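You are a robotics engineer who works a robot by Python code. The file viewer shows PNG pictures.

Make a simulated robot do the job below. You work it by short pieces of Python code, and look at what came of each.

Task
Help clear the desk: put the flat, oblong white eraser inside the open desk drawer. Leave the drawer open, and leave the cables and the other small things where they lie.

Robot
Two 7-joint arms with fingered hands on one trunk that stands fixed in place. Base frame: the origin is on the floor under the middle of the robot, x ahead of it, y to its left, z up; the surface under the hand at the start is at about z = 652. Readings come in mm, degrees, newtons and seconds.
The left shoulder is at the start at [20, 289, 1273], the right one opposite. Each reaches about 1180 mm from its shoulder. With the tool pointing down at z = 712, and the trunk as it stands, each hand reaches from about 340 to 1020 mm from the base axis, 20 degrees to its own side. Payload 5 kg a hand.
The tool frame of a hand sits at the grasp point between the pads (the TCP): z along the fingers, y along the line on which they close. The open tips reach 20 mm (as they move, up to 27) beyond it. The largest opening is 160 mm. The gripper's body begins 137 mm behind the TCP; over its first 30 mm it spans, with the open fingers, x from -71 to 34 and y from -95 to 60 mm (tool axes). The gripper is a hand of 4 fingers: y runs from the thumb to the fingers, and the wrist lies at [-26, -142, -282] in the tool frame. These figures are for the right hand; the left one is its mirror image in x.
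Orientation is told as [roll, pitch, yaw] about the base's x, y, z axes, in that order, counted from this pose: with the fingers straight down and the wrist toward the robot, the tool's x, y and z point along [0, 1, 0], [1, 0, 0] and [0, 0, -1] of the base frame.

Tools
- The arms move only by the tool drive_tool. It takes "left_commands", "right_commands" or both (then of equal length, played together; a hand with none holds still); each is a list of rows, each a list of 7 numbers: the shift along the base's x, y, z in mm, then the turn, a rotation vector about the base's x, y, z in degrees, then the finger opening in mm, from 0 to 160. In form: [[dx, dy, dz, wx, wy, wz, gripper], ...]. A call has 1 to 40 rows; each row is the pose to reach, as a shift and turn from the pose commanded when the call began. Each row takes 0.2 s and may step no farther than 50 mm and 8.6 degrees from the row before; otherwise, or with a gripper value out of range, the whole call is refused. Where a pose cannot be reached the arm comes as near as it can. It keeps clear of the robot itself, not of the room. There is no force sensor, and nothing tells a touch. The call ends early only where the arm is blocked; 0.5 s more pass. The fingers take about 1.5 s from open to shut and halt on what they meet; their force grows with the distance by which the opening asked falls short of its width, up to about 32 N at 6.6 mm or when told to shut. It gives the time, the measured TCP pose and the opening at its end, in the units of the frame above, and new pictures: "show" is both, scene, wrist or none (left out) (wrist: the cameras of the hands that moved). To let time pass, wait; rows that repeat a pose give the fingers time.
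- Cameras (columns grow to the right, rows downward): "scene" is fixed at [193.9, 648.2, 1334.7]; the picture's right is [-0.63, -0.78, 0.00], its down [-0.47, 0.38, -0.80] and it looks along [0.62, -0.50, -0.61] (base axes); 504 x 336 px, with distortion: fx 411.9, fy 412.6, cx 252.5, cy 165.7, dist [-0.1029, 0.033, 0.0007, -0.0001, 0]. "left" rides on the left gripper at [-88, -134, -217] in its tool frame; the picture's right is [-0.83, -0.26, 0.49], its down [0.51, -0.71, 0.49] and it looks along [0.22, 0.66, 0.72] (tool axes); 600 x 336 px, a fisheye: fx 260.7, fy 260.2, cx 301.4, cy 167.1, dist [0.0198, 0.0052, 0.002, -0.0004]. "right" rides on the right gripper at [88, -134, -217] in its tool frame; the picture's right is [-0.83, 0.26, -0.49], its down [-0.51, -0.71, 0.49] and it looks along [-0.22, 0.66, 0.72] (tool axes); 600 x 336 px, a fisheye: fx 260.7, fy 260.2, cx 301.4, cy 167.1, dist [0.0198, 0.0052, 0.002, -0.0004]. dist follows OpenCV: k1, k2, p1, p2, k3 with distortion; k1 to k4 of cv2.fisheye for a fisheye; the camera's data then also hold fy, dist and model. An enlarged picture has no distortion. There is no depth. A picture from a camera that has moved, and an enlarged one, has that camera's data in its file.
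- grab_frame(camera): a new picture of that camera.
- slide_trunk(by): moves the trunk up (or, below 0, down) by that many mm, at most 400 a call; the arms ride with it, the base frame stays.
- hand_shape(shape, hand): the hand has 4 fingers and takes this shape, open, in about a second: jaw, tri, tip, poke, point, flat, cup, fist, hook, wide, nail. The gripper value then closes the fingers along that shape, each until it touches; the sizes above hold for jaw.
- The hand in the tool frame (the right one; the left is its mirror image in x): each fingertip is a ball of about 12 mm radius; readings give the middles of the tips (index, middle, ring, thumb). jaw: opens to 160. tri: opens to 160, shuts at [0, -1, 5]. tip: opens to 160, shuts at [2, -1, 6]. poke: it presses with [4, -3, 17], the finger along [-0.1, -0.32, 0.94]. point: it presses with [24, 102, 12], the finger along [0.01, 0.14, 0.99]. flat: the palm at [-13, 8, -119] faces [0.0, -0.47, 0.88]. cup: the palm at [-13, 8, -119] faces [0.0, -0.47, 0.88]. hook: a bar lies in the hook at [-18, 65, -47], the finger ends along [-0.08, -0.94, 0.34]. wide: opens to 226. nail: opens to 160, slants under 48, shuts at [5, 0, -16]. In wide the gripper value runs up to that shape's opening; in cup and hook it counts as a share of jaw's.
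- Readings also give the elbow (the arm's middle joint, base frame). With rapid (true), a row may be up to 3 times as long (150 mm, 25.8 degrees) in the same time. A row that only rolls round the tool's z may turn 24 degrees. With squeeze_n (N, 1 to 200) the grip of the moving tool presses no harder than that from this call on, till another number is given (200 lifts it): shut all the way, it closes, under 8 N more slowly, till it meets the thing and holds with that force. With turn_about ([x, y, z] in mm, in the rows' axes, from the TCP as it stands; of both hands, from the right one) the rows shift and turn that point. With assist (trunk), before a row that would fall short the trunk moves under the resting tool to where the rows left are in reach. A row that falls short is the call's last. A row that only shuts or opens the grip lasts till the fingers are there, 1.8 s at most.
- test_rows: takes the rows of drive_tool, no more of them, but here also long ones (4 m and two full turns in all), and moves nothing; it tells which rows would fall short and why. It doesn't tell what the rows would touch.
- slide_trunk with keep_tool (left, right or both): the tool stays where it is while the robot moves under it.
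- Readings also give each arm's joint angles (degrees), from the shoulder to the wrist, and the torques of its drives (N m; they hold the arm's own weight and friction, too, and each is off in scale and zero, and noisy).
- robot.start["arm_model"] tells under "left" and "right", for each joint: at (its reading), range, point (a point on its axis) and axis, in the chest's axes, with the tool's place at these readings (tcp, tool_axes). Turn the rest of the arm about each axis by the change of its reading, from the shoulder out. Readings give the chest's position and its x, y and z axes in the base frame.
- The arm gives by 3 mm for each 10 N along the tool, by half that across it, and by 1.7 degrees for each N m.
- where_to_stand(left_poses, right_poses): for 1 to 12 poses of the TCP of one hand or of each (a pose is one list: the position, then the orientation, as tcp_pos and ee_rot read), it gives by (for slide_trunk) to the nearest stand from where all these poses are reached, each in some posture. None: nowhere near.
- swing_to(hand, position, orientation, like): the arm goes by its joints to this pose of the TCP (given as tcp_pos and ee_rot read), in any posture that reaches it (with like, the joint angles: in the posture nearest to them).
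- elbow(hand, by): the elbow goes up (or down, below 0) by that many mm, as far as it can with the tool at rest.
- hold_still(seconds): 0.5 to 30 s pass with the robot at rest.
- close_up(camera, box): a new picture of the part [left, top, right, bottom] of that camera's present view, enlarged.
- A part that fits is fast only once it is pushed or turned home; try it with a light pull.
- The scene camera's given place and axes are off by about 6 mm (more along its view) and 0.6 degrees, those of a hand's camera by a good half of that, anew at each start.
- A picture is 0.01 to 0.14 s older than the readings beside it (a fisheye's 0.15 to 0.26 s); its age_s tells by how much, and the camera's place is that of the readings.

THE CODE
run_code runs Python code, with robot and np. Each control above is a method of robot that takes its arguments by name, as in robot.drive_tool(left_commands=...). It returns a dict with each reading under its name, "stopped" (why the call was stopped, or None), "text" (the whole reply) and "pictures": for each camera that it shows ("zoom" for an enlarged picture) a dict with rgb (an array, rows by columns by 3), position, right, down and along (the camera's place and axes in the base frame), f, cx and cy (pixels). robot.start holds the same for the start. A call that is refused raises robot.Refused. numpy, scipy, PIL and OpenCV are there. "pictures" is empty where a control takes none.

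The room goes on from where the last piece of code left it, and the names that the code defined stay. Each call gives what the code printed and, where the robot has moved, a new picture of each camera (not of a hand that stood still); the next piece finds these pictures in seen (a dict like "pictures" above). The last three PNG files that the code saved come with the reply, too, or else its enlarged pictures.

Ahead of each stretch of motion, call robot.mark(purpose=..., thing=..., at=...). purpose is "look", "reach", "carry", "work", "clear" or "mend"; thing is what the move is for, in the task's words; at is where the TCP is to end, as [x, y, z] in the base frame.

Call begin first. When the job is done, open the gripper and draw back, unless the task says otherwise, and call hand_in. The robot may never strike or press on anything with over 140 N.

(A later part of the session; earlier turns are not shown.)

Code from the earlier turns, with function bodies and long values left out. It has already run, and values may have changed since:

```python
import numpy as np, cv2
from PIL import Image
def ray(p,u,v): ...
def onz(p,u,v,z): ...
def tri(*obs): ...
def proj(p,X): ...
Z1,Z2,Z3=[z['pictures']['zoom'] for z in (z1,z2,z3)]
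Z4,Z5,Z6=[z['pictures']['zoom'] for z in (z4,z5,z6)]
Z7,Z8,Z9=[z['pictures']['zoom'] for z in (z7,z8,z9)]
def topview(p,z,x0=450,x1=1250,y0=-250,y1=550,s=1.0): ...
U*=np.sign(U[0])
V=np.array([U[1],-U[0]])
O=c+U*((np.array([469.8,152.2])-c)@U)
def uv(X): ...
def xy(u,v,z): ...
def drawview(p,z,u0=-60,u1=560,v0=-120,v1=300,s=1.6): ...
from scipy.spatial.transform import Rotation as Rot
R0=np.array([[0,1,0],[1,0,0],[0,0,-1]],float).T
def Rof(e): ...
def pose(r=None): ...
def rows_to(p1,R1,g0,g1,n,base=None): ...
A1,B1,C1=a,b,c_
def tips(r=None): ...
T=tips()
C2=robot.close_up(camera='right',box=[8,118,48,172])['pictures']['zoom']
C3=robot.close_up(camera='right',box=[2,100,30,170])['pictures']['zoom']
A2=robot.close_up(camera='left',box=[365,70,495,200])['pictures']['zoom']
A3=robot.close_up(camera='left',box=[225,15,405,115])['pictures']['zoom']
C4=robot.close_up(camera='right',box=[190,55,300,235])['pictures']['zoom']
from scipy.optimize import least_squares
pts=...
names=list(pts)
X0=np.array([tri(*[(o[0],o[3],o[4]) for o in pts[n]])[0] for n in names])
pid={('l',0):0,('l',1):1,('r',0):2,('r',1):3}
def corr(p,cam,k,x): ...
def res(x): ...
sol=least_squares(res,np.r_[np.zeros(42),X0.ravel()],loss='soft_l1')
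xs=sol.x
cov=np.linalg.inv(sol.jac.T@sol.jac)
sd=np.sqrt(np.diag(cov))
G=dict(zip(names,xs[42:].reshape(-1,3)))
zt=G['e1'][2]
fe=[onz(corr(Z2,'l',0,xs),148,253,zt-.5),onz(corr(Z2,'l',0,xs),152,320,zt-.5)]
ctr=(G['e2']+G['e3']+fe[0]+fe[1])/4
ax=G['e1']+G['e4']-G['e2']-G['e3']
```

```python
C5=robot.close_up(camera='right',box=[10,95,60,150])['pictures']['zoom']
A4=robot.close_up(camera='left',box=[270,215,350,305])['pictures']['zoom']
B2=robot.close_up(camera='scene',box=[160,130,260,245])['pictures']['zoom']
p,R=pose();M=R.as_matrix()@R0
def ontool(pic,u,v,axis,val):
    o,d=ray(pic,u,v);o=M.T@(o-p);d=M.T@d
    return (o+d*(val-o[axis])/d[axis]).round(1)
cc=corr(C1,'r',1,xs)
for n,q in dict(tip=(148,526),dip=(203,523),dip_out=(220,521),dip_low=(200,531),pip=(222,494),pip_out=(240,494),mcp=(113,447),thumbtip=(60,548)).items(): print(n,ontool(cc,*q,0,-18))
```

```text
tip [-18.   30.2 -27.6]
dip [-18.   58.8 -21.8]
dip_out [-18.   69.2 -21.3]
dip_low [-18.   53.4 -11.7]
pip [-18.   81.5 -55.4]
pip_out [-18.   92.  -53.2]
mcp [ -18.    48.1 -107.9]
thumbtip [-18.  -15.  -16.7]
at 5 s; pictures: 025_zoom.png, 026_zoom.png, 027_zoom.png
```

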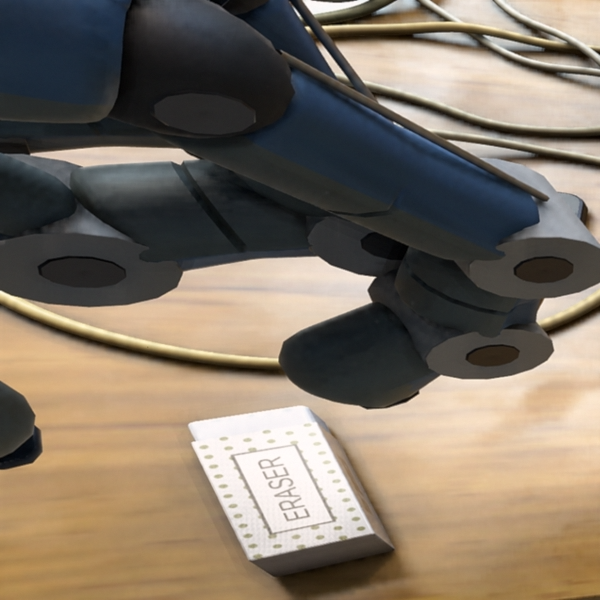

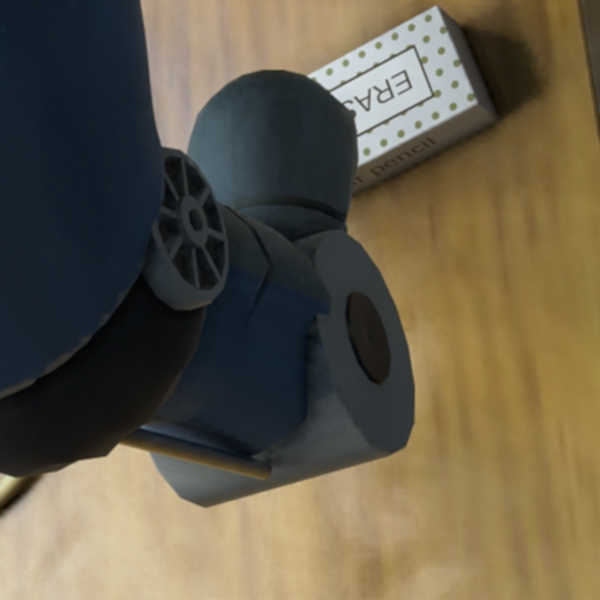

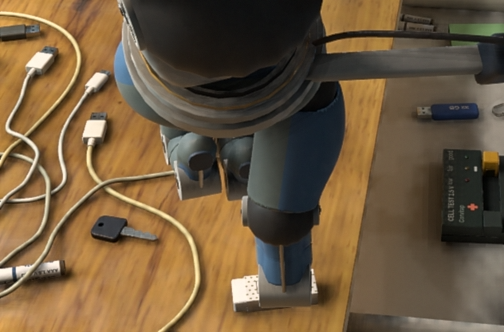

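```python
c5=corr(C5,'r',1,xs);a4=corr(A4,'l',1,xs);b2=corr(B2,'s',0,xs);b1=corr(B1,'s',0,xs)
for n,q in dict(dip=(493,355),dip_out=(553,350),dip_low=(475,379),pip=(544,269),pip_out=(604,265),mcp=(205,116)).items(): print(n,ontool(c5,*q,0,-17),ontool(c5,*q,0,-20))
for n,q in dict(thumb_ip=(368,337),ip_out=(405,448),ip_out2=(414,400),mcp=(196,221)).items(): print(n,ontool(a4,*q,0,-17),ontool(a4,*q,0,-20))
def totool(X): return (M.T@(X-p)).round(1)
print('thumb ip corner',totool(tri((a4,405,448),(b1,275,294))[0]),tri((a4,405,448),(b1,275,294))[1])
print('thumb ip corner2',totool(tri((a4,205,505),(b1,201,297))[0]),tri((a4,205,505),(b1,201,297))[1])
print('thumb mcp hub',totool(tri((a4,196,221),(b1,289,155))[0]),tri((a4,196,221),(b1,289,155))[1])
print('tendon end',totool(tri((a4,268,470),(b1,236,274))[0]),tri((a4,268,470),(b1,236,274))[1])
for z in (-50,-65,-80): print(z,ontool(b1,88,143,2,z),ontool(b1,77,90,2,z),ontool(b1,62,70,2,z),ontool(b1,57,38,2,z))
for z in (-110,-130,-160): print(z,ontool(b2,115,60,2,z),ontool(b2,122,100,2,z),ontool(b2,140,120,2,z))
```

```text
dip [-17.   58.  -20.2] [-20.   58.4 -23.6]
dip_out [-17.   69.3 -18.7] [-20.   69.5 -22.1]
dip_low [-17.   51.4 -11.3] [-20.   51.9 -14.7]
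pip [-17.   78.2 -51.6] [-20.   78.3 -54.7]
pip_out [-17.   89.6 -50.8] [-20.   89.6 -53.9]
mcp [ -17.    47.  -105.5] [ -20.    47.5 -108.1]
thumb_ip [-17.  -68.6 -33.5] [-20.  -71.4 -41.5]
ip_out [-17.  -82.3 -32.9] [-20.  -84.5 -40.9]
ip_out2 [-17.  -75.1 -24.4] [-20.  -77.7 -32.8]
mcp [-17.  -63.4 -73.8] [-20.  -66.5 -80. ]
thumb ip corner [-12.  -78.6 -18.9] [0.3, 0.3]
thumb ip corner2 [ 17.5 -75.1 -19.2] [1.1, 1.1]
thumb mcp hub [-20.7 -67.2 -81.7] [0.2, 0.2]
tendon end [  2.6 -77.1 -30.8] [0.1, 0.1]
-50 [ 56.3 -12.6 -50. ] [ 59.7  22.1 -50. ] [ 65.7  36.6 -50. ] [ 67.3  59.4 -50. ]
-65 [ 55.6 -29.5 -65. ] [ 58.9   4.1 -65. ] [ 64.7  18.1 -65. ] [ 66.2  40.2 -65. ]
-80 [ 54.9 -46.4 -80. ] [ 58.1 -14.  -80. ] [ 63.7  -0.4 -80. ] [ 65.2  20.9 -80. ]
-110 [  88.1   52.  -110. ] [  83.9   11.2 -110. ] [  73.9   -9.2 -110. ]
-130 [  85.5   23.  -130. ] [  81.5  -15.9 -130. ] [  72.   -35.2 -130. ]
-160 [  81.6  -20.5 -160. ] [  77.9  -56.4 -160. ] [  69.1  -74.2 -160. ]
at 5 s; pictures: none, as the robot has not moved
```

```python
a2=corr(A2,'l',1,xs);z8=corr(Z8,'r',0,xs);z9=corr(Z9,'s',0,xs);a1=corr(A1,'l',1,xs);a3=corr(A3,'l',1,xs)
zf=646.4;zd=756
print('tester',[uv(onz(a2,*q)) for q in [(103,357,zf),(215,315,zf),(96,340,665.6),(48,210,665.6)]],[uv(onz(z8,*q)) for q in [(416,168,665.6),(424,203,665.6),(539,137,665.6)]])
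print('bank',[uv(onz(a2,*q)) for q in [(259,350,663.5),(288,510,663.5),(275,332,663.5),(420,307,663.5)]],[uv(onz(z8,*q)) for q in [(225,280,663.5),(380,256,663.5),(392,268,663.5),(211,295,663.5)]])
print('wall floor',[uv(onz(z8,*q)) for q in [(148,110,zf),(150,300,zf),(152,490,zf)]])
print('rim',uv(tri((z8,40,565),(z9,400,216))[0]),[uv(onz(z8,*q)) for q in [(62,117,730),(78,117,730),(82,518,730)]],[uv(onz(a2,*q)) for q in [(62,599,730),(599,477,730)]],[uv(onz(z9,*q)) for q in [(77,187,730),(380,213,730)]])
print('edge',[uv(onz(a1,*q)) for q in [(501,0,zd),(595,599,zd)]],[uv(onz(corr(C2,'r',1,xs),*q)) for q in [(0,590,zd),(599,524,zd)]],[uv(onz(a3,*q)) for q in [(315,126,zd),(386,599,zd)]])
Image.fromarray(drawview(corr(seen['left'],'l',1,xs),zf,u0=-40,u1=300,v0=-60,v1=240,s=2.6)).save('t1.png')
```

```text
tester [array([160.4,  56.3, 646.4]), array([163.3, 111.8, 646.4]), array([157.4,  56.4, 665.6]), array([258.3,  52.2, 665.6])] [array([159.9,  56.9, 665.6]), array([160.7,  89.7, 665.6]), array([261.5,  53.5, 665.6])]
bank [array([123.5, 120.9, 663.5]), array([ 44.4, 106.9, 663.5]), array([130.3, 129.7, 663.5]), array([120. , 182.2, 663.5])] [array([ 43.4, 106.4, 663.5]), array([126.8, 122.4, 663.5]), array([132.8, 134.6, 663.5]), array([ 36.6, 114. , 663.5])]
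wall floor [array([  5.2, -45.1, 646.4]), array([  4.9, 101.1, 646.4]), array([  4.7, 216.2, 646.4])]
rim [ -5.  229.8 728.5] [array([ -4.2,  -2.9, 730. ]), array([  1.7,  -1.5, 730. ]), array([  7. , 218.6, 730. ])] [array([2.00e-01, 2.34e+01, 7.30e+02]), array([4.000e-01, 1.777e+02, 7.300e+02])] [array([-4.8e+00,  7.0e-01,  7.3e+02]), array([ -5. , 215.1, 730. ])]
edge [array([5.86e+01, 5.00e-01, 7.56e+02]), array([-6.90e+01, -2.00e-01,  7.56e+02])] [array([-63.1,  -0.8, 756. ]), array([ 1.82e+01, -3.00e-01,  7.56e+02])] [array([592.5,   3.5, 756. ]), array([ 8.21e+01, -7.00e-01,  7.56e+02])]
at 5 s; pictures: t1.png
```

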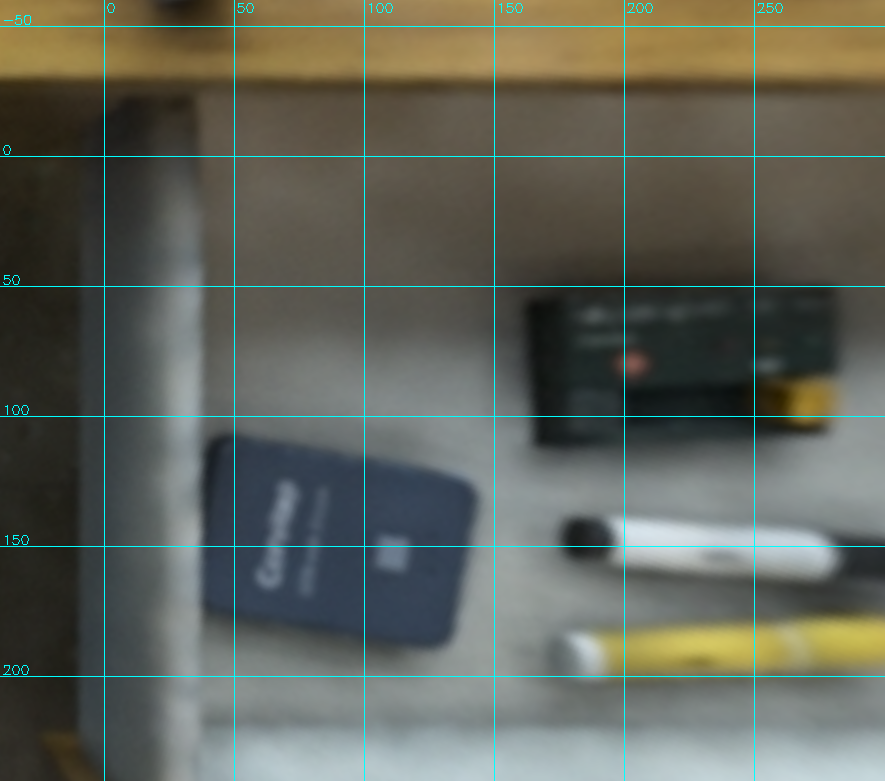

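```python
def seg(a,b,r,n=6): return [(*(np.array(a)+(np.array(b)-np.array(a))*t),r) for t in np.linspace(0,1,n)]
s_=3 # each side moves in at 30 mm opening
H=[]
H+=seg((-5,31-s_,-15.5),(-5,58-s_,-21),12)+seg((-9,58-s_,-21),(-1,58-s_,-21),12,2)+seg((-6,58-s_,-21),(-8,78-s_,-52),13)+seg((-8,78-s_,-52),(-10,47,-106),15)
H+=seg((-3,-32+s_,-16.6),(0,-66+s_,-27),12.5)+seg((-8,-66+s_,-27),(9,-66+s_,-27),14,3)+seg((0,-66+s_,-27),(-3,-67+s_,-82),15)+seg((-3,-67+s_,-82),(0,-72,-140),22)
H+=seg((46,-10,-85),(50,20,-62),14)+seg((50,20,-62),(53,55,-70),14)+seg((53,55,-70),(52,45,-115),15)+seg((20,20,-55),(22,55,-62),14)
H+=seg((55,30,-125),(58,-60,-160),22)
H=np.array(H)
Er=np.array([(x-4.3,y,z,0.) for x in (-26,0,26) for y in (-11,11) for z in (-3,-13)])
def boxd(P,c,h,ang=0):
    q=P-c;ca,sa=np.cos(ang),np.sin(ang)
    q=np.stack([q[:,0]*ca+q[:,1]*sa,-q[:,0]*sa+q[:,1]*ca,q[:,2]],1)
    d=np.abs(q)-h
    return np.linalg.norm(np.maximum(d,0),axis=1)+np.minimum(d.max(1),0)
def Rplace(yaw,lean): # lean about the pinch line, wrist toward tool -x
    return Rof([0,0,yaw])*Rot.from_euler('x',lean,degrees=True)
piv=np.array([-4.3,0,-16.])
def clear(u,v,yaw,lean,verbose=False):
    Mt=Rplace(yaw,lean).as_matrix()@R0; M0=Rplace(yaw,0).as_matrix()@R0
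    c=xy(u,v,13.)
    W=np.vstack([(H[:,:3]-piv)@Mt.T,(Er[:,:3]-piv)@M0.T])+c;r=np.r_[H[:,3],Er[:,3]]
    P=np.stack([(W[:,:2]-O)@U,(W[:,:2]-O)@V,W[:,2]],1)
    out={}
    for dz in (0,20,40,60,80):
        Q=P+[0,0,dz]
        for k,d in dict(wall=boxd(Q,[0,100,42],[5,200,42]),tester=boxd(Q,[210,83,9.5],[50.5,28,9.5]),bank=boxd(Q,[79.5,146,8],[49,32.5,8],np.radians(10.5)),desk=boxd(Q,[100,-100,100],[400,100,10])).items():
            out[k]=min(out.get(k,1e9),(d-r).min())
    return {k:round(x,1) for k,x in out.items()} if verbose else min(out.values())
print((Rplace(0,10).as_matrix()@R0).round(2))
for lean in (0,8,12,16):
    for yw in (-45,-55,-65,-75,-85):
        best=max((clear(u,v,yw,lean),u,v) for u in range(76,104,2) for v in range(54,92,2))
        print(lean,yw,np.round(best,1),clear(best[1],best[2],yw,lean,True))
```

```text
[[ 0.    1.    0.  ]
 [ 0.98  0.    0.17]
 [ 0.17  0.   -0.98]]
0 -45 [-1.5 90.  80. ] {'wall': np.float64(-1.5), 'tester': np.float64(-1.3), 'bank': np.float64(6.8), 'desk': np.float64(2.0)}
0 -55 [-0.2 90.  80. ] {'wall': np.float64(-0.2), 'tester': np.float64(-0.1), 'bank': np.float64(8.3), 'desk': np.float64(7.5)}
0 -65 [ 2.8 90.  70. ] {'wall': np.float64(3.0), 'tester': np.float64(2.8), 'bank': np.float64(16.7), 'desk': np.float64(4.1)}
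0 -75 [ 6.9 90.  70. ] {'wall': np.float64(8.0), 'tester': np.float64(6.9), 'bank': np.float64(9.2), 'desk': np.float64(7.5)}
0 -85 [ 1.5 98.  70. ] {'wall': np.float64(22.7), 'tester': np.float64(5.4), 'bank': np.float64(2.4), 'desk': np.float64(1.5)}
8 -45 [-1.7 90.  74. ] {'wall': np.float64(-1.7), 'tester': np.float64(-1.4), 'bank': np.float64(12.7), 'desk': np.float64(10.0)}
8 -55 [-1.8 92.  88. ] {'wall': np.float64(-0.3), 'tester': np.float64(-1.8), 'bank': np.float64(0.8), 'desk': np.float64(31.0)}
8 -65 [ 1.2 92.  86. ] {'wall': np.float64(1.2), 'tester': np.float64(1.2), 'bank': np.float64(1.3), 'desk': np.float64(30.8)}
8 -75 [ 4.6 92.  74. ] {'wall': np.float64(4.6), 'tester': np.float64(6.0), 'bank': np.float64(5.0), 'desk': np.float64(18.2)}
8 -85 [  3.9 100.   68. ] {'wall': np.float64(17.7), 'tester': np.float64(3.9), 'bank': np.float64(4.2), 'desk': np.float64(4.4)}
12 -45 [-2. 90. 86.] {'wall': np.float64(-2.0), 'tester': np.float64(-1.5), 'bank': np.float64(0.9), 'desk': np.float64(26.4)}
12 -55 [-1.8 92.  88. ] {'wall': np.float64(-1.4), 'tester': np.float64(-1.8), 'bank': np.float64(0.8), 'desk': np.float64(34.7)}
12 -65 [-0.4 94.  88. ] {'wall': np.float64(1.1), 'tester': np.float64(-0.4), 'bank': np.float64(-0.3), 'desk': np.float64(37.8)}
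12 -75 [ 3.7 94.  68. ] {'wall': np.float64(3.7), 'tester': np.float64(4.3), 'bank': np.float64(11.0), 'desk': np.float64(13.0)}
12 -85 [  3.9 100.   68. ] {'wall': np.float64(14.1), 'tester': np.float64(4.1), 'bank': np.float64(3.9), 'desk': np.float64(5.1)}
16 -45 [-2.3 90.  74. ] {'wall': np.float64(-2.3), 'tester': np.float64(-1.7), 'bank': np.float64(12.7), 'desk': np.float64(19.1)}
16 -55 [-2.6 92.  56. ] {'wall': np.float64(-2.6), 'tester': np.float64(-1.8), 'bank': np.float64(32.2), 'desk': np.float64(6.7)}
16 -65 [-0.9 94.  68. ] {'wall': np.float64(-0.9), 'tester': np.float64(-0.4), 'bank': np.float64(19.3), 'desk': np.float64(23.0)}
16 -75 [ 2.7 96.  76. ] {'wall': np.float64(2.8), 'tester': np.float64(2.7), 'bank': np.float64(3.8), 'desk': np.float64(21.8)}
16 -85 [ 3.8 98.  66. ] {'wall': np.float64(8.6), 'tester': np.float64(6.4), 'bank': np.float64(4.7), 'desk': np.float64(3.8)}
at 5 s; pictures: none, as the robot has not moved
```

```python
goal=[649.8,364.4,755.0]
p0,Ra=pose()
w=(Rof([0,0,-29.1])*Ra.inv()).as_rotvec(degrees=True);d=np.array(goal)-p0
rows=[[d[0]*a,d[1]*a,d[2]*b,*(w*a),36] for a,b in [(.4,.2),(.85,.48),(1,.72),(1,.88),(1,.96),(1,1)]]
robot.mark(purpose='reach',thing='white eraser',at=goal)
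last=robot.drive_tool(left_commands=[[float(x) for x in r] for r in rows],show='both')
print(last['text'])
A5=robot.close_up(camera='left',box=[265,160,365,260])['pictures']['zoom']
C6=robot.close_up(camera='right',box=[6,128,56,182])['pictures']['zoom']
B3=robot.close_up(camera='scene',box=[180,205,255,275])['pictures']['zoom']
```

```text
time_s: 6.6
left_tcp_pos: [650.6, 364.3, 756.4]
left_ee_rot: [-0.1, 0.0, -29.2]
left_finger_gap: 36.8
left_shape: nail
left_fingertips: [[-5.5, 29.4, -15.8], [16.3, -4.8, -74.0], [44.5, -10.8, -87.3], [-3.1, -32.0, -16.6]]
left_joint angles: [117.5, 35.3, 8.6, 104.2, -44.0, 12.7, -17.1]
left_joint torques: [38.97, -9.02, 12.82, -8.93, -0.38, 3.05, -0.33]
left_elbow: [361.6, 542.4, 1410.8]
right_tcp_pos: [707.6, -54.7, 954.3]
right_ee_rot: [0.0, 0.2, 0.1]
right_finger_gap: 159.8
right_shape: jaw
right_fingertips: [[11.6, 91.6, 5.1], [-19.8, 91.8, 6.4], [-48.2, 93.0, 0.0], [-0.3, -93.2, 2.2]]
right_joint angles: [138.4, -12.3, 17.0, 105.8, 72.3, 14.9, -56.5]
right_joint torques: [62.48, 10.23, 6.83, -22.6, -0.28, 2.01, 0.02]
right_elbow: [333.4, -185.7, 1579.3]
left joints allow a turn about the tool's z of: [10.0, -80.0]
trunk travel left (down, up): [-275.0, 415.0]
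chest position: [9.5, 2.7, 1272.6]
chest axes: [[1.0, 0.0, -0.0074], [0.0, 1.0, -0.0026], [0.0074, 0.0026, 1.0]]
at 7 s; pictures: scene, left, 029_zoom.png, 030_zoom.png, 031_zoom.png
```

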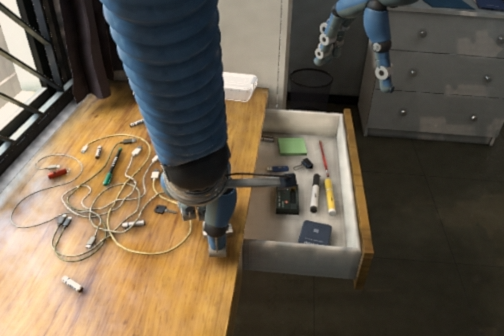

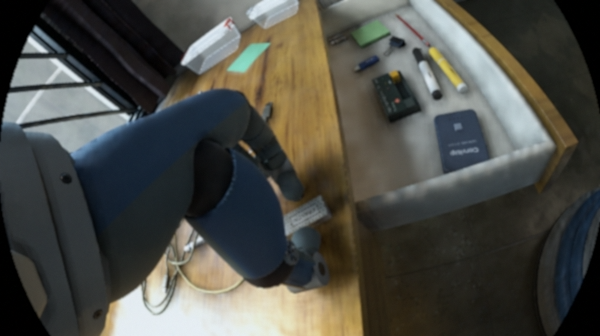

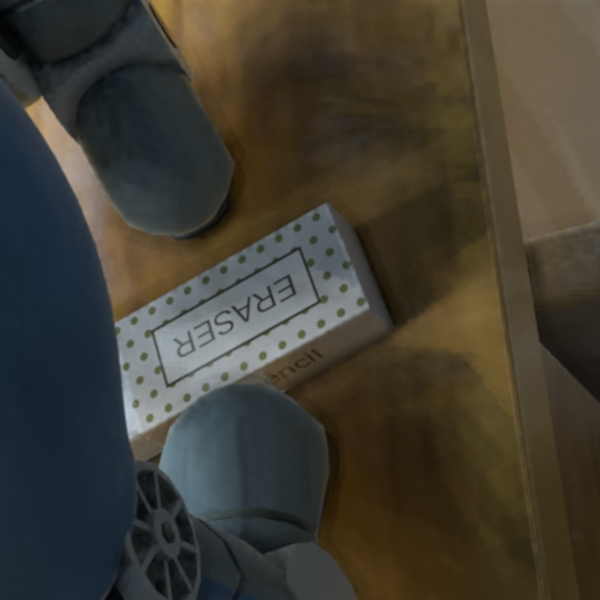

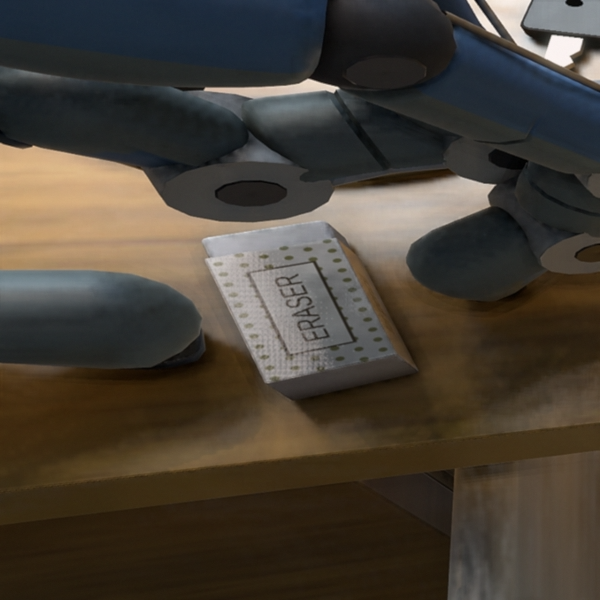

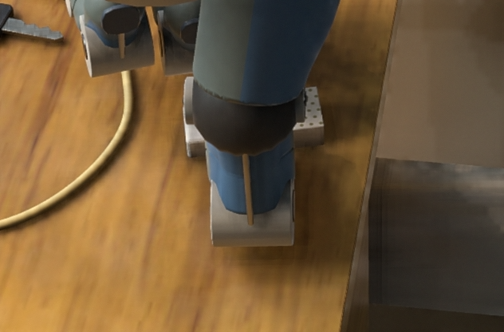

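```python
r_touch=last
last=robot.drive_tool(left_commands=[[0,0,0,0,0,0,0]],squeeze_n=5,show='wrist')
print(last['text'])
A6=robot.close_up(camera='left',box=[265,160,365,260])['pictures']['zoom']
C7=robot.close_up(camera='right',box=[6,128,56,182])['pictures']['zoom']
```

```text
time_s: 8.5
left_tcp_pos: [651.1, 362.9, 757.9]
left_ee_rot: [-0.1, 0.0, -29.2]
left_finger_gap: 17.5
left_shape: nail
left_fingertips: [[-5.7, 19.0, -15.4], [16.4, -5.8, -83.2], [45.3, -11.0, -96.3], [-3.3, -24.2, -18.3]]
left_joint angles: [117.5, 35.1, 8.5, 104.2, -43.9, 12.9, -17.0]
left_joint torques: [39.44, -9.12, 12.06, -8.44, -0.46, 2.56, -0.27]
left_elbow: [365.3, 541.2, 1411.5]
right_tcp_pos: [707.7, -54.7, 954.3]
right_ee_rot: [0.0, 0.2, 0.1]
right_finger_gap: 159.8
right_shape: jaw
right_fingertips: [[11.6, 91.6, 5.1], [-19.8, 91.8, 6.4], [-48.2, 93.0, 0.0], [-0.3, -93.2, 2.2]]
right_joint angles: [138.4, -12.3, 17.0, 105.8, 72.3, 14.9, -56.5]
right_joint torques: [62.82, 11.46, 6.98, -22.51, -0.3, 2.08, 0.07]
right_elbow: [333.4, -185.7, 1579.3]
left joints allow a turn about the tool's z of: [10.0, -80.0]
trunk travel left (down, up): [-275.0, 415.0]
chest position: [9.7, 2.5, 1272.5]
chest axes: [[1.0, 0.0, -0.0075], [0.0, 1.0, -0.0024], [0.0075, 0.0024, 1.0]]
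at 8 s; pictures: scene, left, 034_zoom.png, 035_zoom.png
```

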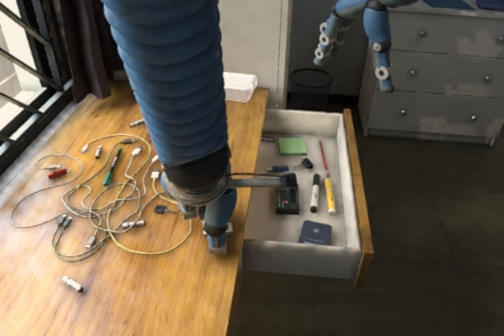

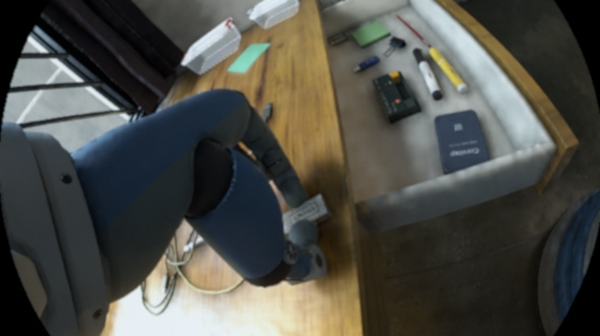

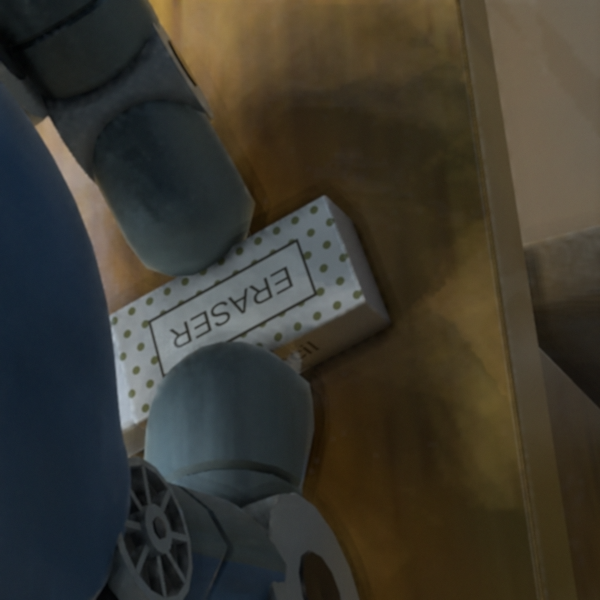

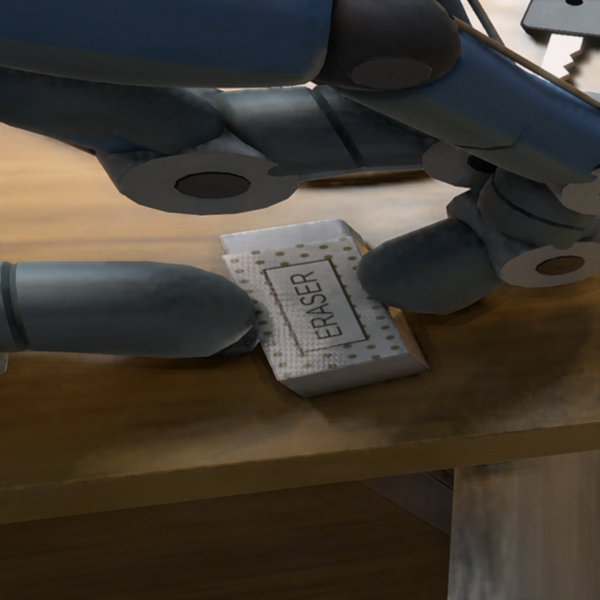

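```python
r_grip=last
robot.mark(purpose='carry',thing='white eraser',at=[650,364,795])
last=robot.drive_tool(left_commands=[[0,0,z,0,0,0,0] for z in (6,14,22,30,38)],show='wrist')
print(last['text'])
A7=robot.close_up(camera='left',box=[265,160,365,260])['pictures']['zoom']
C8=robot.close_up(camera='right',box=[6,118,56,172])['pictures']['zoom']
```

```text
time_s: 10.0
left_tcp_pos: [647.7, 364.7, 793.4]
left_ee_rot: [0.1, 0.2, -29.2]
left_finger_gap: 16.6
left_shape: nail
left_fingertips: [[-6.3, 20.0, -14.7], [15.4, -3.9, -89.4], [44.9, -8.5, -100.5], [-3.3, -24.2, -18.3]]
left_joint angles: [122.8, 35.3, 6.9, 106.9, -43.4, 10.7, -16.8]
left_joint torques: [40.84, -10.42, 13.82, -10.54, -0.28, 3.58, 0.08]
left_elbow: [349.1, 545.9, 1443.9]
right_tcp_pos: [707.8, -54.7, 954.3]
right_ee_rot: [0.0, 0.2, 0.2]
right_finger_gap: 159.8
right_shape: jaw
right_fingertips: [[11.6, 91.6, 5.1], [-19.8, 91.8, 6.4], [-48.2, 93.0, 0.0], [-0.3, -93.2, 2.2]]
right_joint angles: [138.5, -12.3, 17.0, 105.8, 72.4, 14.9, -56.5]
right_joint torques: [61.39, 10.56, 7.21, -20.95, -0.42, 2.11, 0.16]
right_elbow: [333.4, -185.7, 1579.3]
left joints allow a turn about the tool's z of: [170.0, -80.0]
trunk travel left (down, up): [-275.0, 415.0]
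chest position: [9.8, 2.8, 1272.5]
chest axes: [[1.0, 0.0, -0.0076], [0.0, 1.0, -0.0026], [0.0076, 0.0026, 1.0]]
at 10 s; pictures: scene, left, 038_zoom.png, 039_zoom.png
```

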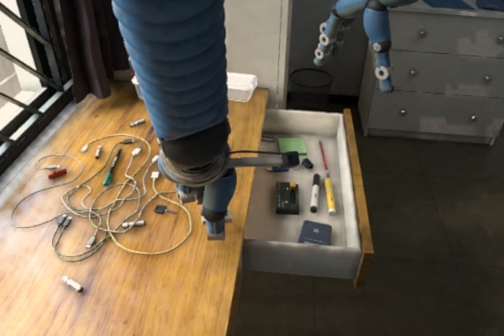

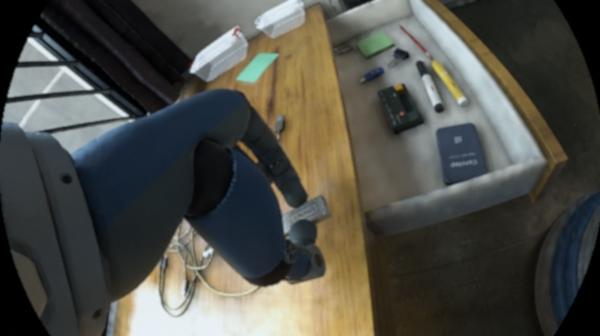

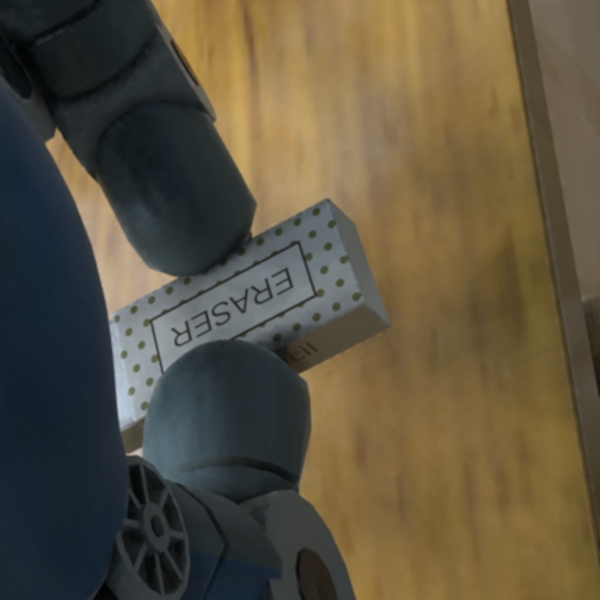

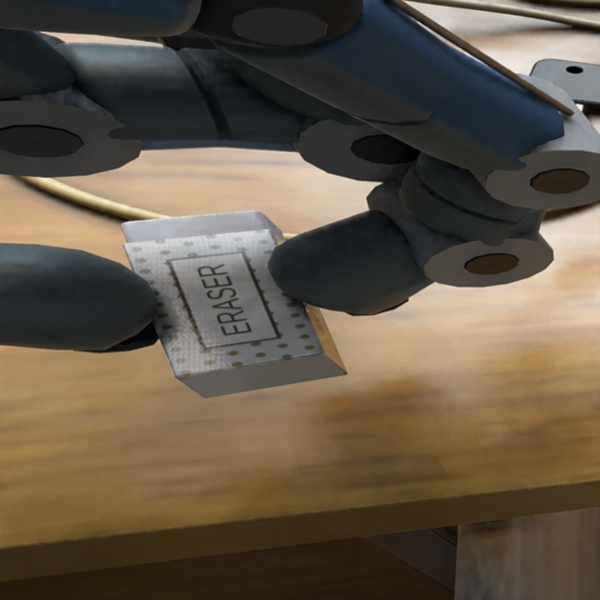

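```python
yawP=-75.
Mp=Rof([0,0,yawP]).as_matrix()@R0
spot=xy(90,70,0)-Mp@np.array([-4.8,-1.5,0]);print(spot)
p0,Ra=pose();w=(Rof([0,0,yawP])*Ra.inv()).as_rotvec(degrees=True)
goal=np.array([spot[0],spot[1],752.]);d=goal-p0
n=12;rows=[]
for i in range(1,n+1):
    t=min(1,i/10);s=t*t*(3-2*t)
    tz=np.clip((i-6)/6,0,1);sz=tz*tz*(3-2*tz)
    rows.append([float(x) for x in (d[0]*s,d[1]*s,d[2]*sz,*(w*s),0)])
tr=robot.test_rows(left_commands=rows+[[*rows[-1][:2],rows[-1][2]-105,*rows[-1][3:]]]);print(tr['text'])
if 'every row is in reach' in tr['text']:
    robot.mark(purpose='carry',thing='white eraser',at=[float(x) for x in goal])
    last=robot.drive_tool(left_commands=rows,show='both')
    print(last['text'])
```

```text
[647.95361281 198.85263657   0.        ]
every row is in reach
left fingertips at the last pose, as now bent (base frame): [[649.0, 179.0, 661.0], [664.0, 208.0, 735.0], [691.0, 219.0, 747.0], [640.0, 222.0, 664.0]]
time_s: 12.8
left_tcp_pos: [649.6, 199.7, 751.2]
left_ee_rot: [-0.4, 0.0, -74.8]
left_finger_gap: 16.6
left_shape: nail
left_fingertips: [[-6.3, 20.0, -14.7], [15.4, -3.9, -89.4], [44.9, -8.5, -100.5], [-3.3, -24.2, -18.3]]
left_joint angles: [92.4, 42.3, 54.6, 90.4, -51.0, -27.5, -56.8]
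left_joint torques: [45.73, -2.23, 22.9, -3.56, 1.42, 2.23, -0.1]
left_elbow: [371.0, 569.0, 1266.0]
right_tcp_pos: [707.7, -54.5, 953.8]
right_ee_rot: [0.0, 0.2, 0.2]
right_finger_gap: 159.8
right_shape: jaw
right_fingertips: [[11.6, 91.6, 5.1], [-19.8, 91.8, 6.4], [-48.2, 93.0, 0.0], [-0.3, -93.2, 2.2]]
right_joint angles: [138.3, -12.0, 17.4, 105.8, 72.4, 15.5, -56.8]
right_joint torques: [63.0, 10.31, 7.52, -20.95, -0.45, 1.9, 0.09]
right_elbow: [335.5, -183.4, 1579.2]
left joints allow a turn about the tool's z of: [140.0, -100.0]
trunk travel left (down, up): [-275.0, 415.0]
chest position: [11.9, 3.3, 1272.7]
chest axes: [[1.0, -0.0001, -0.0082], [0.0001, 1.0, -0.0022], [0.0082, 0.0022, 1.0]]
at 13 s; pictures: scene, left
```

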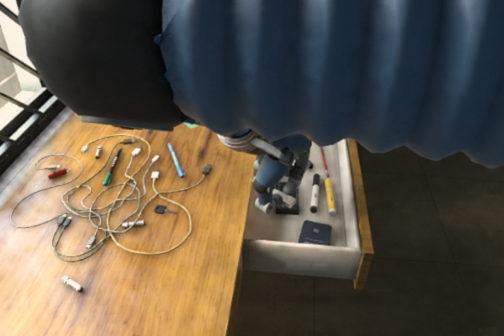

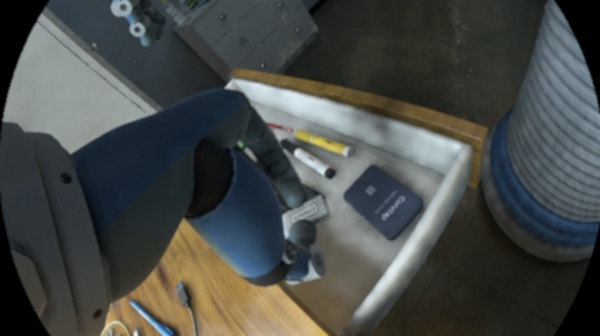

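```python
C9=robot.close_up(camera='right',box=[30,130,200,300])['pictures']['zoom']
A8=robot.close_up(camera='left',box=[270,130,470,330])['pictures']['zoom']
B4=robot.close_up(camera='scene',box=[225,130,345,260])['pictures']['zoom']
p,R=pose();M=R.as_matrix()@R0
c9=corr(C9,'r',None,xs);a8=corr(A8,'l',None,xs);b4=corr(B4,'s',0,xs)
def overlay(pic,name):
    im=np.ascontiguousarray(pic['rgb']).copy()
    for h in H:
        X=p+M@(h[:3]+[0,0,0]);q=proj(pic,X);rr=pic['f']*h[3]/((X-pic['position'])@pic['along'])
        cv2.circle(im,tuple(int(x) for x in q),int(rr),(0,255,0),1)
    for L in ([(5,-40,646.4),(5,215,646.4)],[(-5,0,730),(-5,228,730)],[(5,0,730),(5,218,730)],[(-60,0,756),(300,0,756)],[(160,56,646.4),(163,112,646.4),(263,110,646.4)],[(36,106,663),(133,123.5,663),(122,187,663),(26,168,663),(36,106,663)]):
        Q=np.array([proj(pic,xy(*l)) for l in L]).astype(np.int32);cv2.polylines(im,[Q],False,(255,0,0),1)
    Image.fromarray(np.hstack([pic['rgb'],im])).save(name)
overlay(c9,'t1.png');overlay(a8,'t2.png');overlay(b4,'t3.png')
print(uv(p+M@np.array([-4.8,-1.5,0])))
```

```text
[ 90.6  68.3 751.2]
at 13 s; pictures: t1.png, t2.png, t3.png
```

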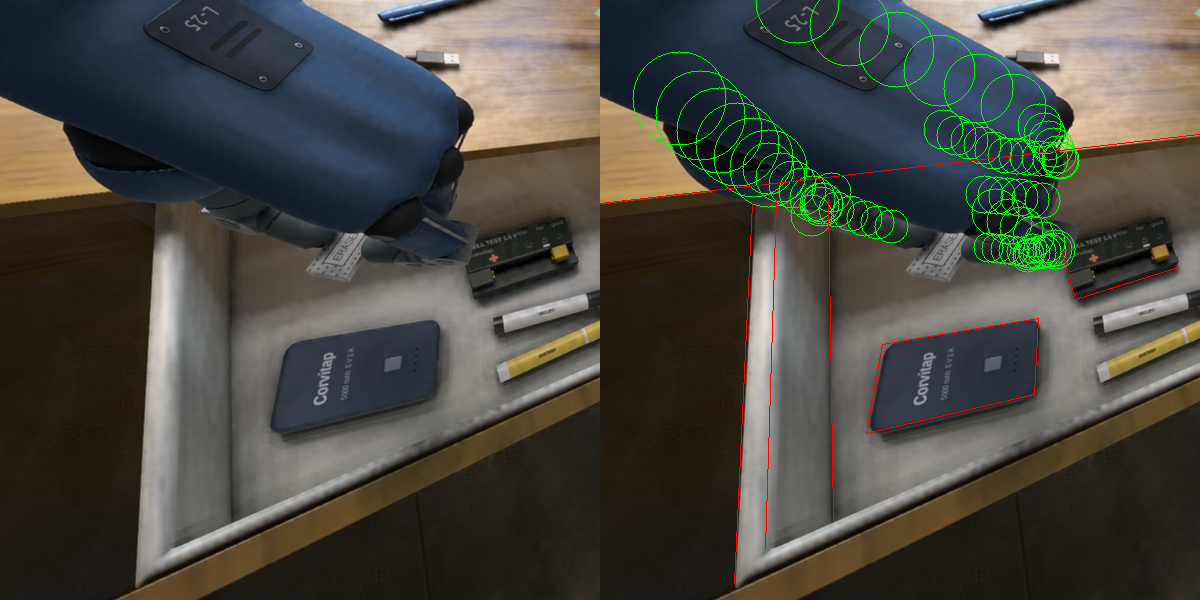

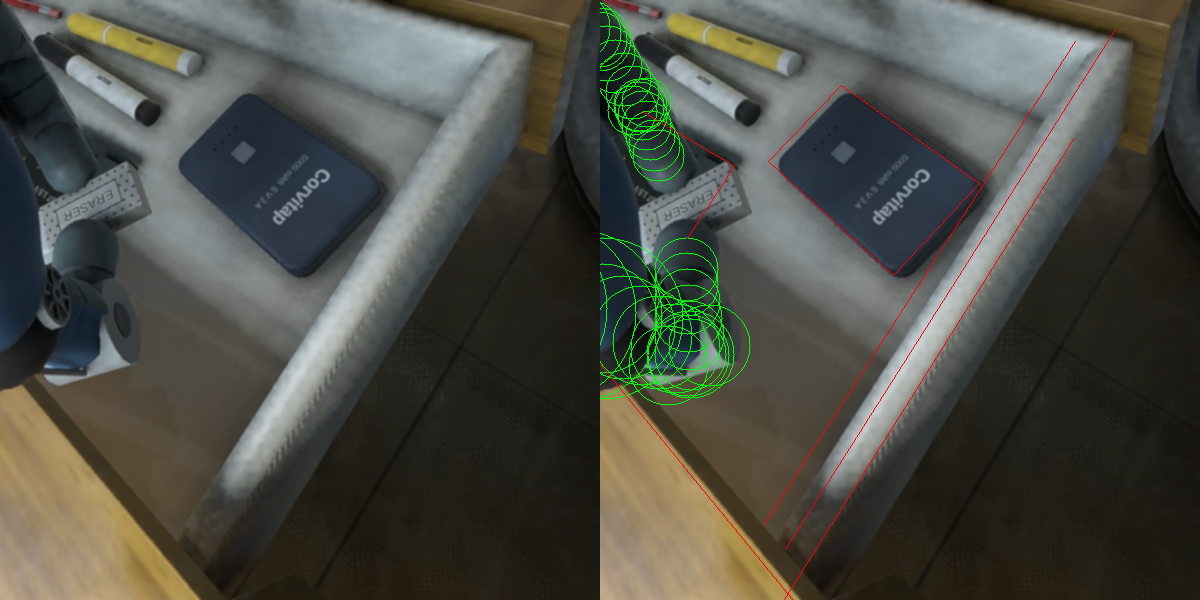

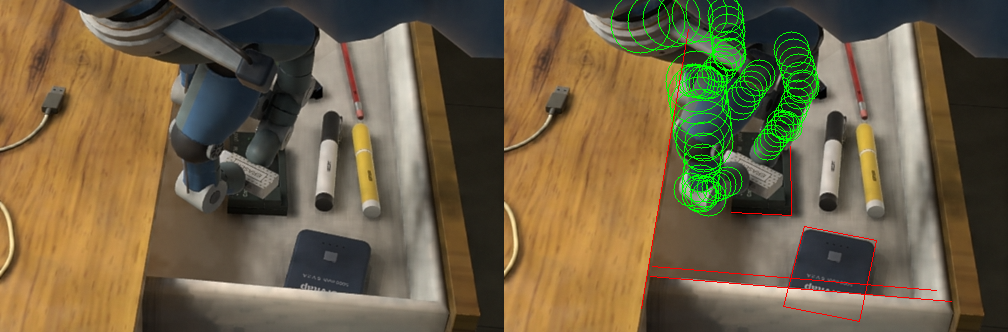

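```python
H_old=H.copy()
H=np.vstack([H_old,np.array(seg((-1,-66,-112),(0,-66,-140),27,3))])
res_=[]
for lean in (0,3):
    for yw in (-69,-72,-75,-78):
        best=max((clear(u,v,yw,lean),u,v) for u in np.arange(86,98,1) for v in np.arange(66,82,1))
        print(lean,yw,np.round(best,1),clear(best[1],best[2],yw,lean,True))
print(tri((a8,243,153),(c9,394,362)),tri((a8,243,153),(a2,354,372)),tri((A8,243,153),(C9,394,362)))
```

```text
0 -69 [ 4.4 90.  69. ] {'wall': np.float64(4.8), 'tester': np.float64(4.4), 'bank': np.float64(15.5), 'desk': np.float64(5.0)}
0 -72 [ 5.6 90.  76. ] {'wall': np.float64(6.3), 'tester': np.float64(5.6), 'bank': np.float64(6.0), 'desk': np.float64(10.5)}
0 -75 [ 7.1 89.  72. ] {'wall': np.float64(7.1), 'tester': np.float64(7.8), 'bank': np.float64(7.1), 'desk': np.float64(8.9)}
0 -78 [ 5.2 93.  72. ] {'wall': np.float64(12.8), 'tester': np.float64(6.0), 'bank': np.float64(5.2), 'desk': np.float64(6.0)}
3 -69 [ 3.6 91.  81. ] {'wall': np.float64(4.2), 'tester': np.float64(3.6), 'bank': np.float64(3.9), 'desk': np.float64(19.2)}
3 -72 [ 5. 91. 75.] {'wall': np.float64(5.5), 'tester': np.float64(5.0), 'bank': np.float64(6.9), 'desk': np.float64(15.0)}
3 -75 [ 6.4 91.  70. ] {'wall': np.float64(7.0), 'tester': np.float64(6.4), 'bank': np.float64(9.1), 'desk': np.float64(10.7)}
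3 -78 [ 7.2 91.  69. ] {'wall': np.float64(8.7), 'tester': np.float64(8.0), 'bank': np.float64(7.5), 'desk': np.float64(7.2)}
(array([593.1, 137. , 660.2]), [1.5, 1.5]) (array([587. , 148.8, 683.3]), [0.6, 0.6]) (array([594. , 136.6, 658.4]), [5.0, 5.0])
at 13 s; pictures: none, as the robot has not moved
```

```python
spot=xy(89.5,72,0)-Mp@np.array([-4.8,-1.5,0])
goal=np.array([spot[0],spot[1],660.]);p0,Ra=pose();d=goal-p0
w=(Rof([0,0,yawP])*Ra.inv()).as_rotvec(degrees=True);print(d,w)
rows=[[float(x) for x in (d[0]*a,d[1]*a,d[2]*b,*(w*a),0)] for a,b in [(.5,.08),(1,.24),(1,.44),(1,.63),(1,.79),(1,.91),(1,.98),(1,1)]]
robot.mark(purpose='carry',thing='white eraser',at=[float(spot[0]),float(spot[1]),649.])
last=robot.drive_tool(left_commands=rows,show='both')
print(last['text'])
C10=robot.close_up(camera='right',box=[40,160,190,310])['pictures']['zoom']
A9=robot.close_up(camera='left',box=[240,110,440,310])['pictures']['zoom']
B5=robot.close_up(camera='scene',box=[225,150,345,270])['pictures']['zoom']
print(uv(pose()[0]+Mp@np.array([-4.8,-1.5,0])))
```

```text
[ -3.40926193  -1.91613499 -91.2       ] [ 0.10420186 -0.38618925 -0.19999919]
time_s: 14.6
left_tcp_pos: [645.8, 197.6, 661.3]
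left_ee_rot: [0.5, -0.2, -74.8]
left_finger_gap: 15.9
left_shape: nail
left_fingertips: [[-5.6, 19.0, -14.4], [15.4, -3.9, -89.4], [44.9, -8.5, -100.5], [-3.7, -24.1, -17.3]]
left_joint angles: [82.2, 39.8, 57.5, 83.8, -50.3, -23.9, -63.4]
left_joint torques: [44.46, -1.63, 22.73, -2.18, 1.38, 1.86, -0.13]
left_elbow: [376.6, 553.6, 1201.8]
right_tcp_pos: [707.8, -55.1, 954.5]
right_ee_rot: [0.0, 0.2, 0.1]
right_finger_gap: 159.8
right_shape: jaw
right_fingertips: [[11.6, 91.6, 5.1], [-19.8, 91.8, 6.4], [-48.2, 93.0, 0.0], [-0.3, -93.2, 2.2]]
right_joint angles: [138.7, -12.2, 17.2, 105.9, 73.1, 15.0, -57.3]
right_joint torques: [64.15, 10.18, 6.6, -21.28, -0.34, 1.83, 0.0]
right_elbow: [329.7, -182.6, 1575.8]
left joints allow a turn about the tool's z of: [130.0, -360.0]
trunk travel left (down, up): [-275.0, 415.0]
chest position: [10.3, 3.9, 1270.0]
chest axes: [[1.0, 0.0, -0.0081], [0.0, 1.0, -0.0022], [0.0081, 0.0022, 1.0]]
[ 89.4  72.4 661.3]
at 15 s; pictures: scene, left, 048_zoom.png, 049_zoom.png, 050_zoom.png
```

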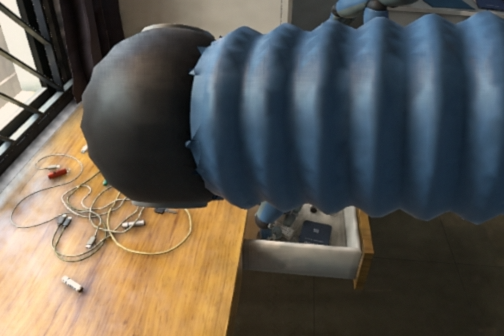

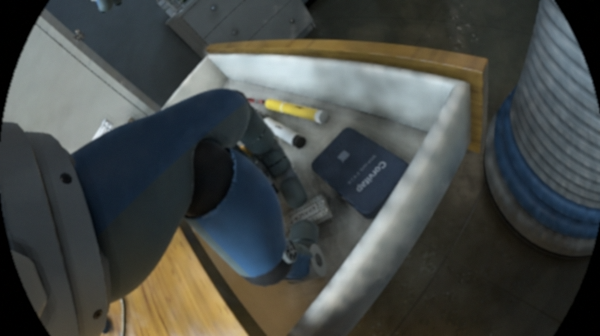

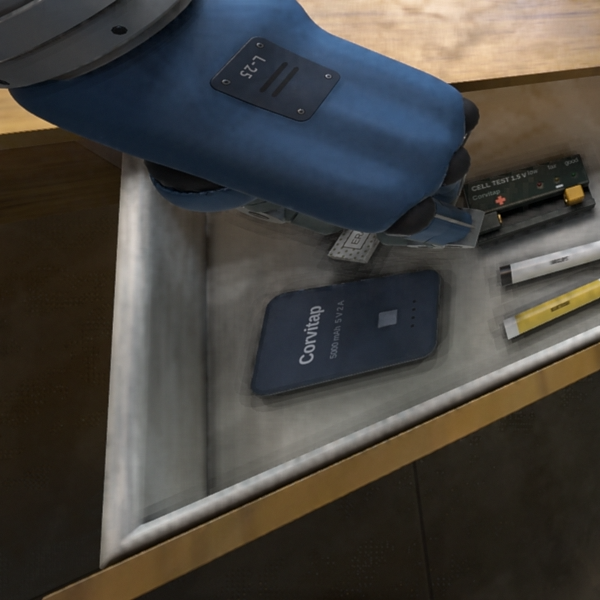

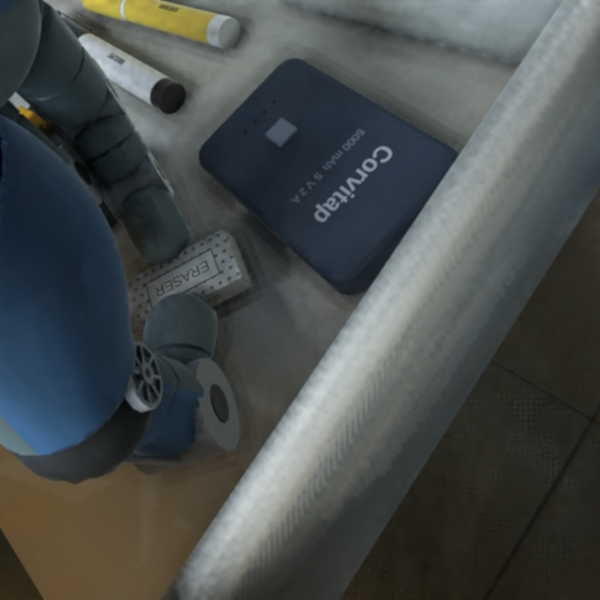

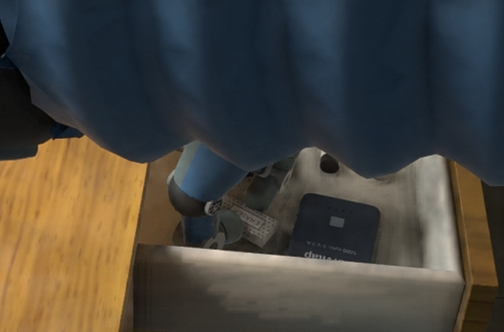

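```python
A10=robot.close_up(camera='left',box=[265,160,365,260])['pictures']['zoom']
C11=robot.close_up(camera='right',box=[105,215,160,265])['pictures']['zoom']
B6=robot.close_up(camera='scene',box=[270,200,335,245])['pictures']['zoom']
```

```text
at 15 s; pictures: 052_zoom.png, 053_zoom.png, 054_zoom.png
```

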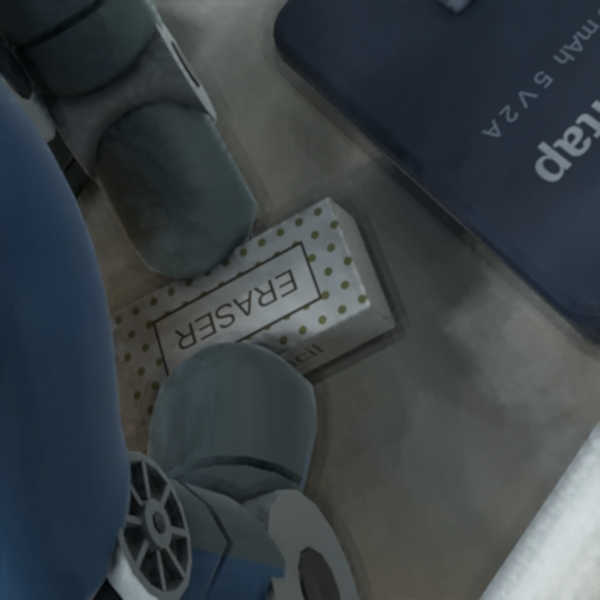

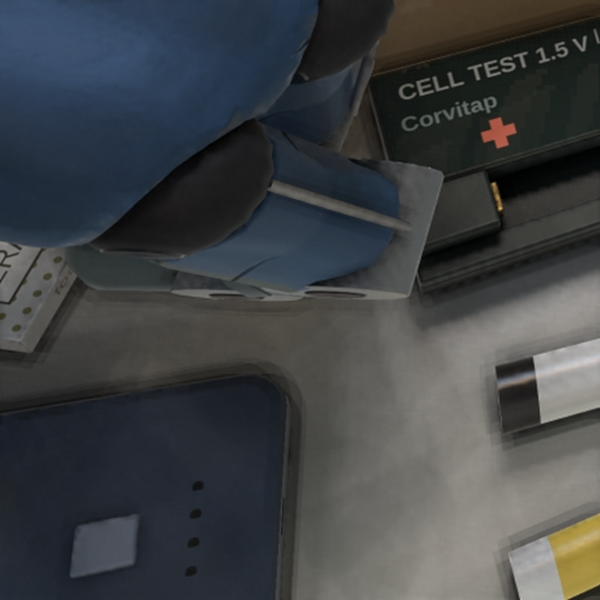

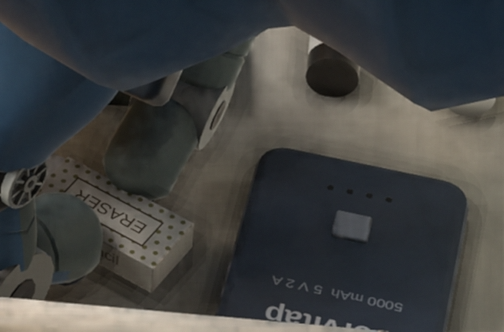

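```python
a10=corr(A10,'l',None,xs);c11=corr(C11,'r',None,xs);b6=corr(B6,'s',0,xs);a9=corr(A9,'l',None,xs);c10=corr(C10,'r',None,xs)
print('e2 top',tri((a10,331,197),(c11,20,351),(b6,194,223)),tri((c11,20,351),(b6,194,223)),tri((a10,331,197),(c11,20,351)))
print('e2 bot',tri((c11,34,350),(b6,192,250)))
print('e3 top',tri((a10,374,308),(b6,153,265),(c10,328,255)),tri((a10,374,308),(c10,328,255)),tri((b6,153,265),(c10,328,255)))
print('sq',tri((a9,282,133),(c11,104,546),(b6,352,226)),tri((c11,104,546),(b6,352,226)),tri((a9,282,133),(c11,104,546)))
print('tester corner now',uv(onz(c11,423,293,646.4)))
```

```text
e2 top (array([619.8, 177.1, 666.4]), [1.4, 0.4, 1.4]) (array([620. , 176.7, 667.6]), [0.5, 0.5]) (array([619.7, 177.2, 664.3]), [0.2, 0.2])
e2 bot (array([621. , 177.1, 656.1]), [0.9, 0.9])
e3 top (array([614.7, 199.5, 666.7]), [2.4, 1.7, 1.0]) (array([614.9, 200. , 663.6]), [1.2, 1.2]) (array([615.4, 198.8, 668.2]), [0.2, 0.2])
sq (array([592.3, 137.1, 661.5]), [2.0, 0.7, 1.6]) (array([592.8, 136.6, 663.1]), [0.1, 0.1]) (array([592.1, 137.3, 659.2]), [0.9, 0.9])
tester corner now [162.3 111.  646.4]
at 15 s; pictures: none, as the robot has not moved
```

```python
last=robot.drive_tool(left_commands=[[0,0,z,0,0,0,0] for z in (-5,-9,-11.5,-12.5)],show='wrist')
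print(last['text'])
A11=robot.close_up(camera='left',box=[265,160,365,260])['pictures']['zoom']
B7=robot.close_up(camera='scene',box=[270,200,335,245])['pictures']['zoom']
C12=robot.close_up(camera='right',box=[85,215,140,265])['pictures']['zoom']
```

```text
time_s: 15.6
left_tcp_pos: [644.4, 196.2, 649.7]
left_ee_rot: [0.5, -0.2, -74.8]
left_finger_gap: 16.4
left_shape: nail
left_fingertips: [[-5.3, 18.8, -16.4], [15.4, -3.9, -89.4], [44.9, -8.5, -100.5], [-3.7, -24.1, -17.3]]
left_joint angles: [80.8, 39.3, 58.1, 82.5, -49.8, -23.8, -64.5]
left_joint torques: [43.22, -1.5, 20.19, -3.36, 1.15, 1.74, -0.19]
left_elbow: [376.0, 548.2, 1194.7]
right_tcp_pos: [707.6, -55.4, 955.2]
right_ee_rot: [0.0, 0.2, 0.1]
right_finger_gap: 159.8
right_shape: jaw
right_fingertips: [[11.6, 91.6, 5.1], [-19.8, 91.8, 6.4], [-48.2, 93.0, 0.0], [-0.3, -93.2, 2.2]]
right_joint angles: [138.7, -12.2, 17.2, 105.8, 73.2, 15.0, -57.4]
right_joint torques: [61.29, 10.37, 6.65, -21.84, -0.49, 2.07, 0.04]
right_elbow: [329.7, -182.6, 1575.8]
left joints allow a turn about the tool's z of: [130.0, -360.0]
trunk travel left (down, up): [-275.0, 415.0]
chest position: [9.9, 3.7, 1270.1]
chest axes: [[1.0, -0.0001, -0.0077], [0.0, 1.0, -0.002], [0.0077, 0.002, 1.0]]
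at 16 s; pictures: scene, left, 056_zoom.png, 057_zoom.png, 058_zoom.png
```

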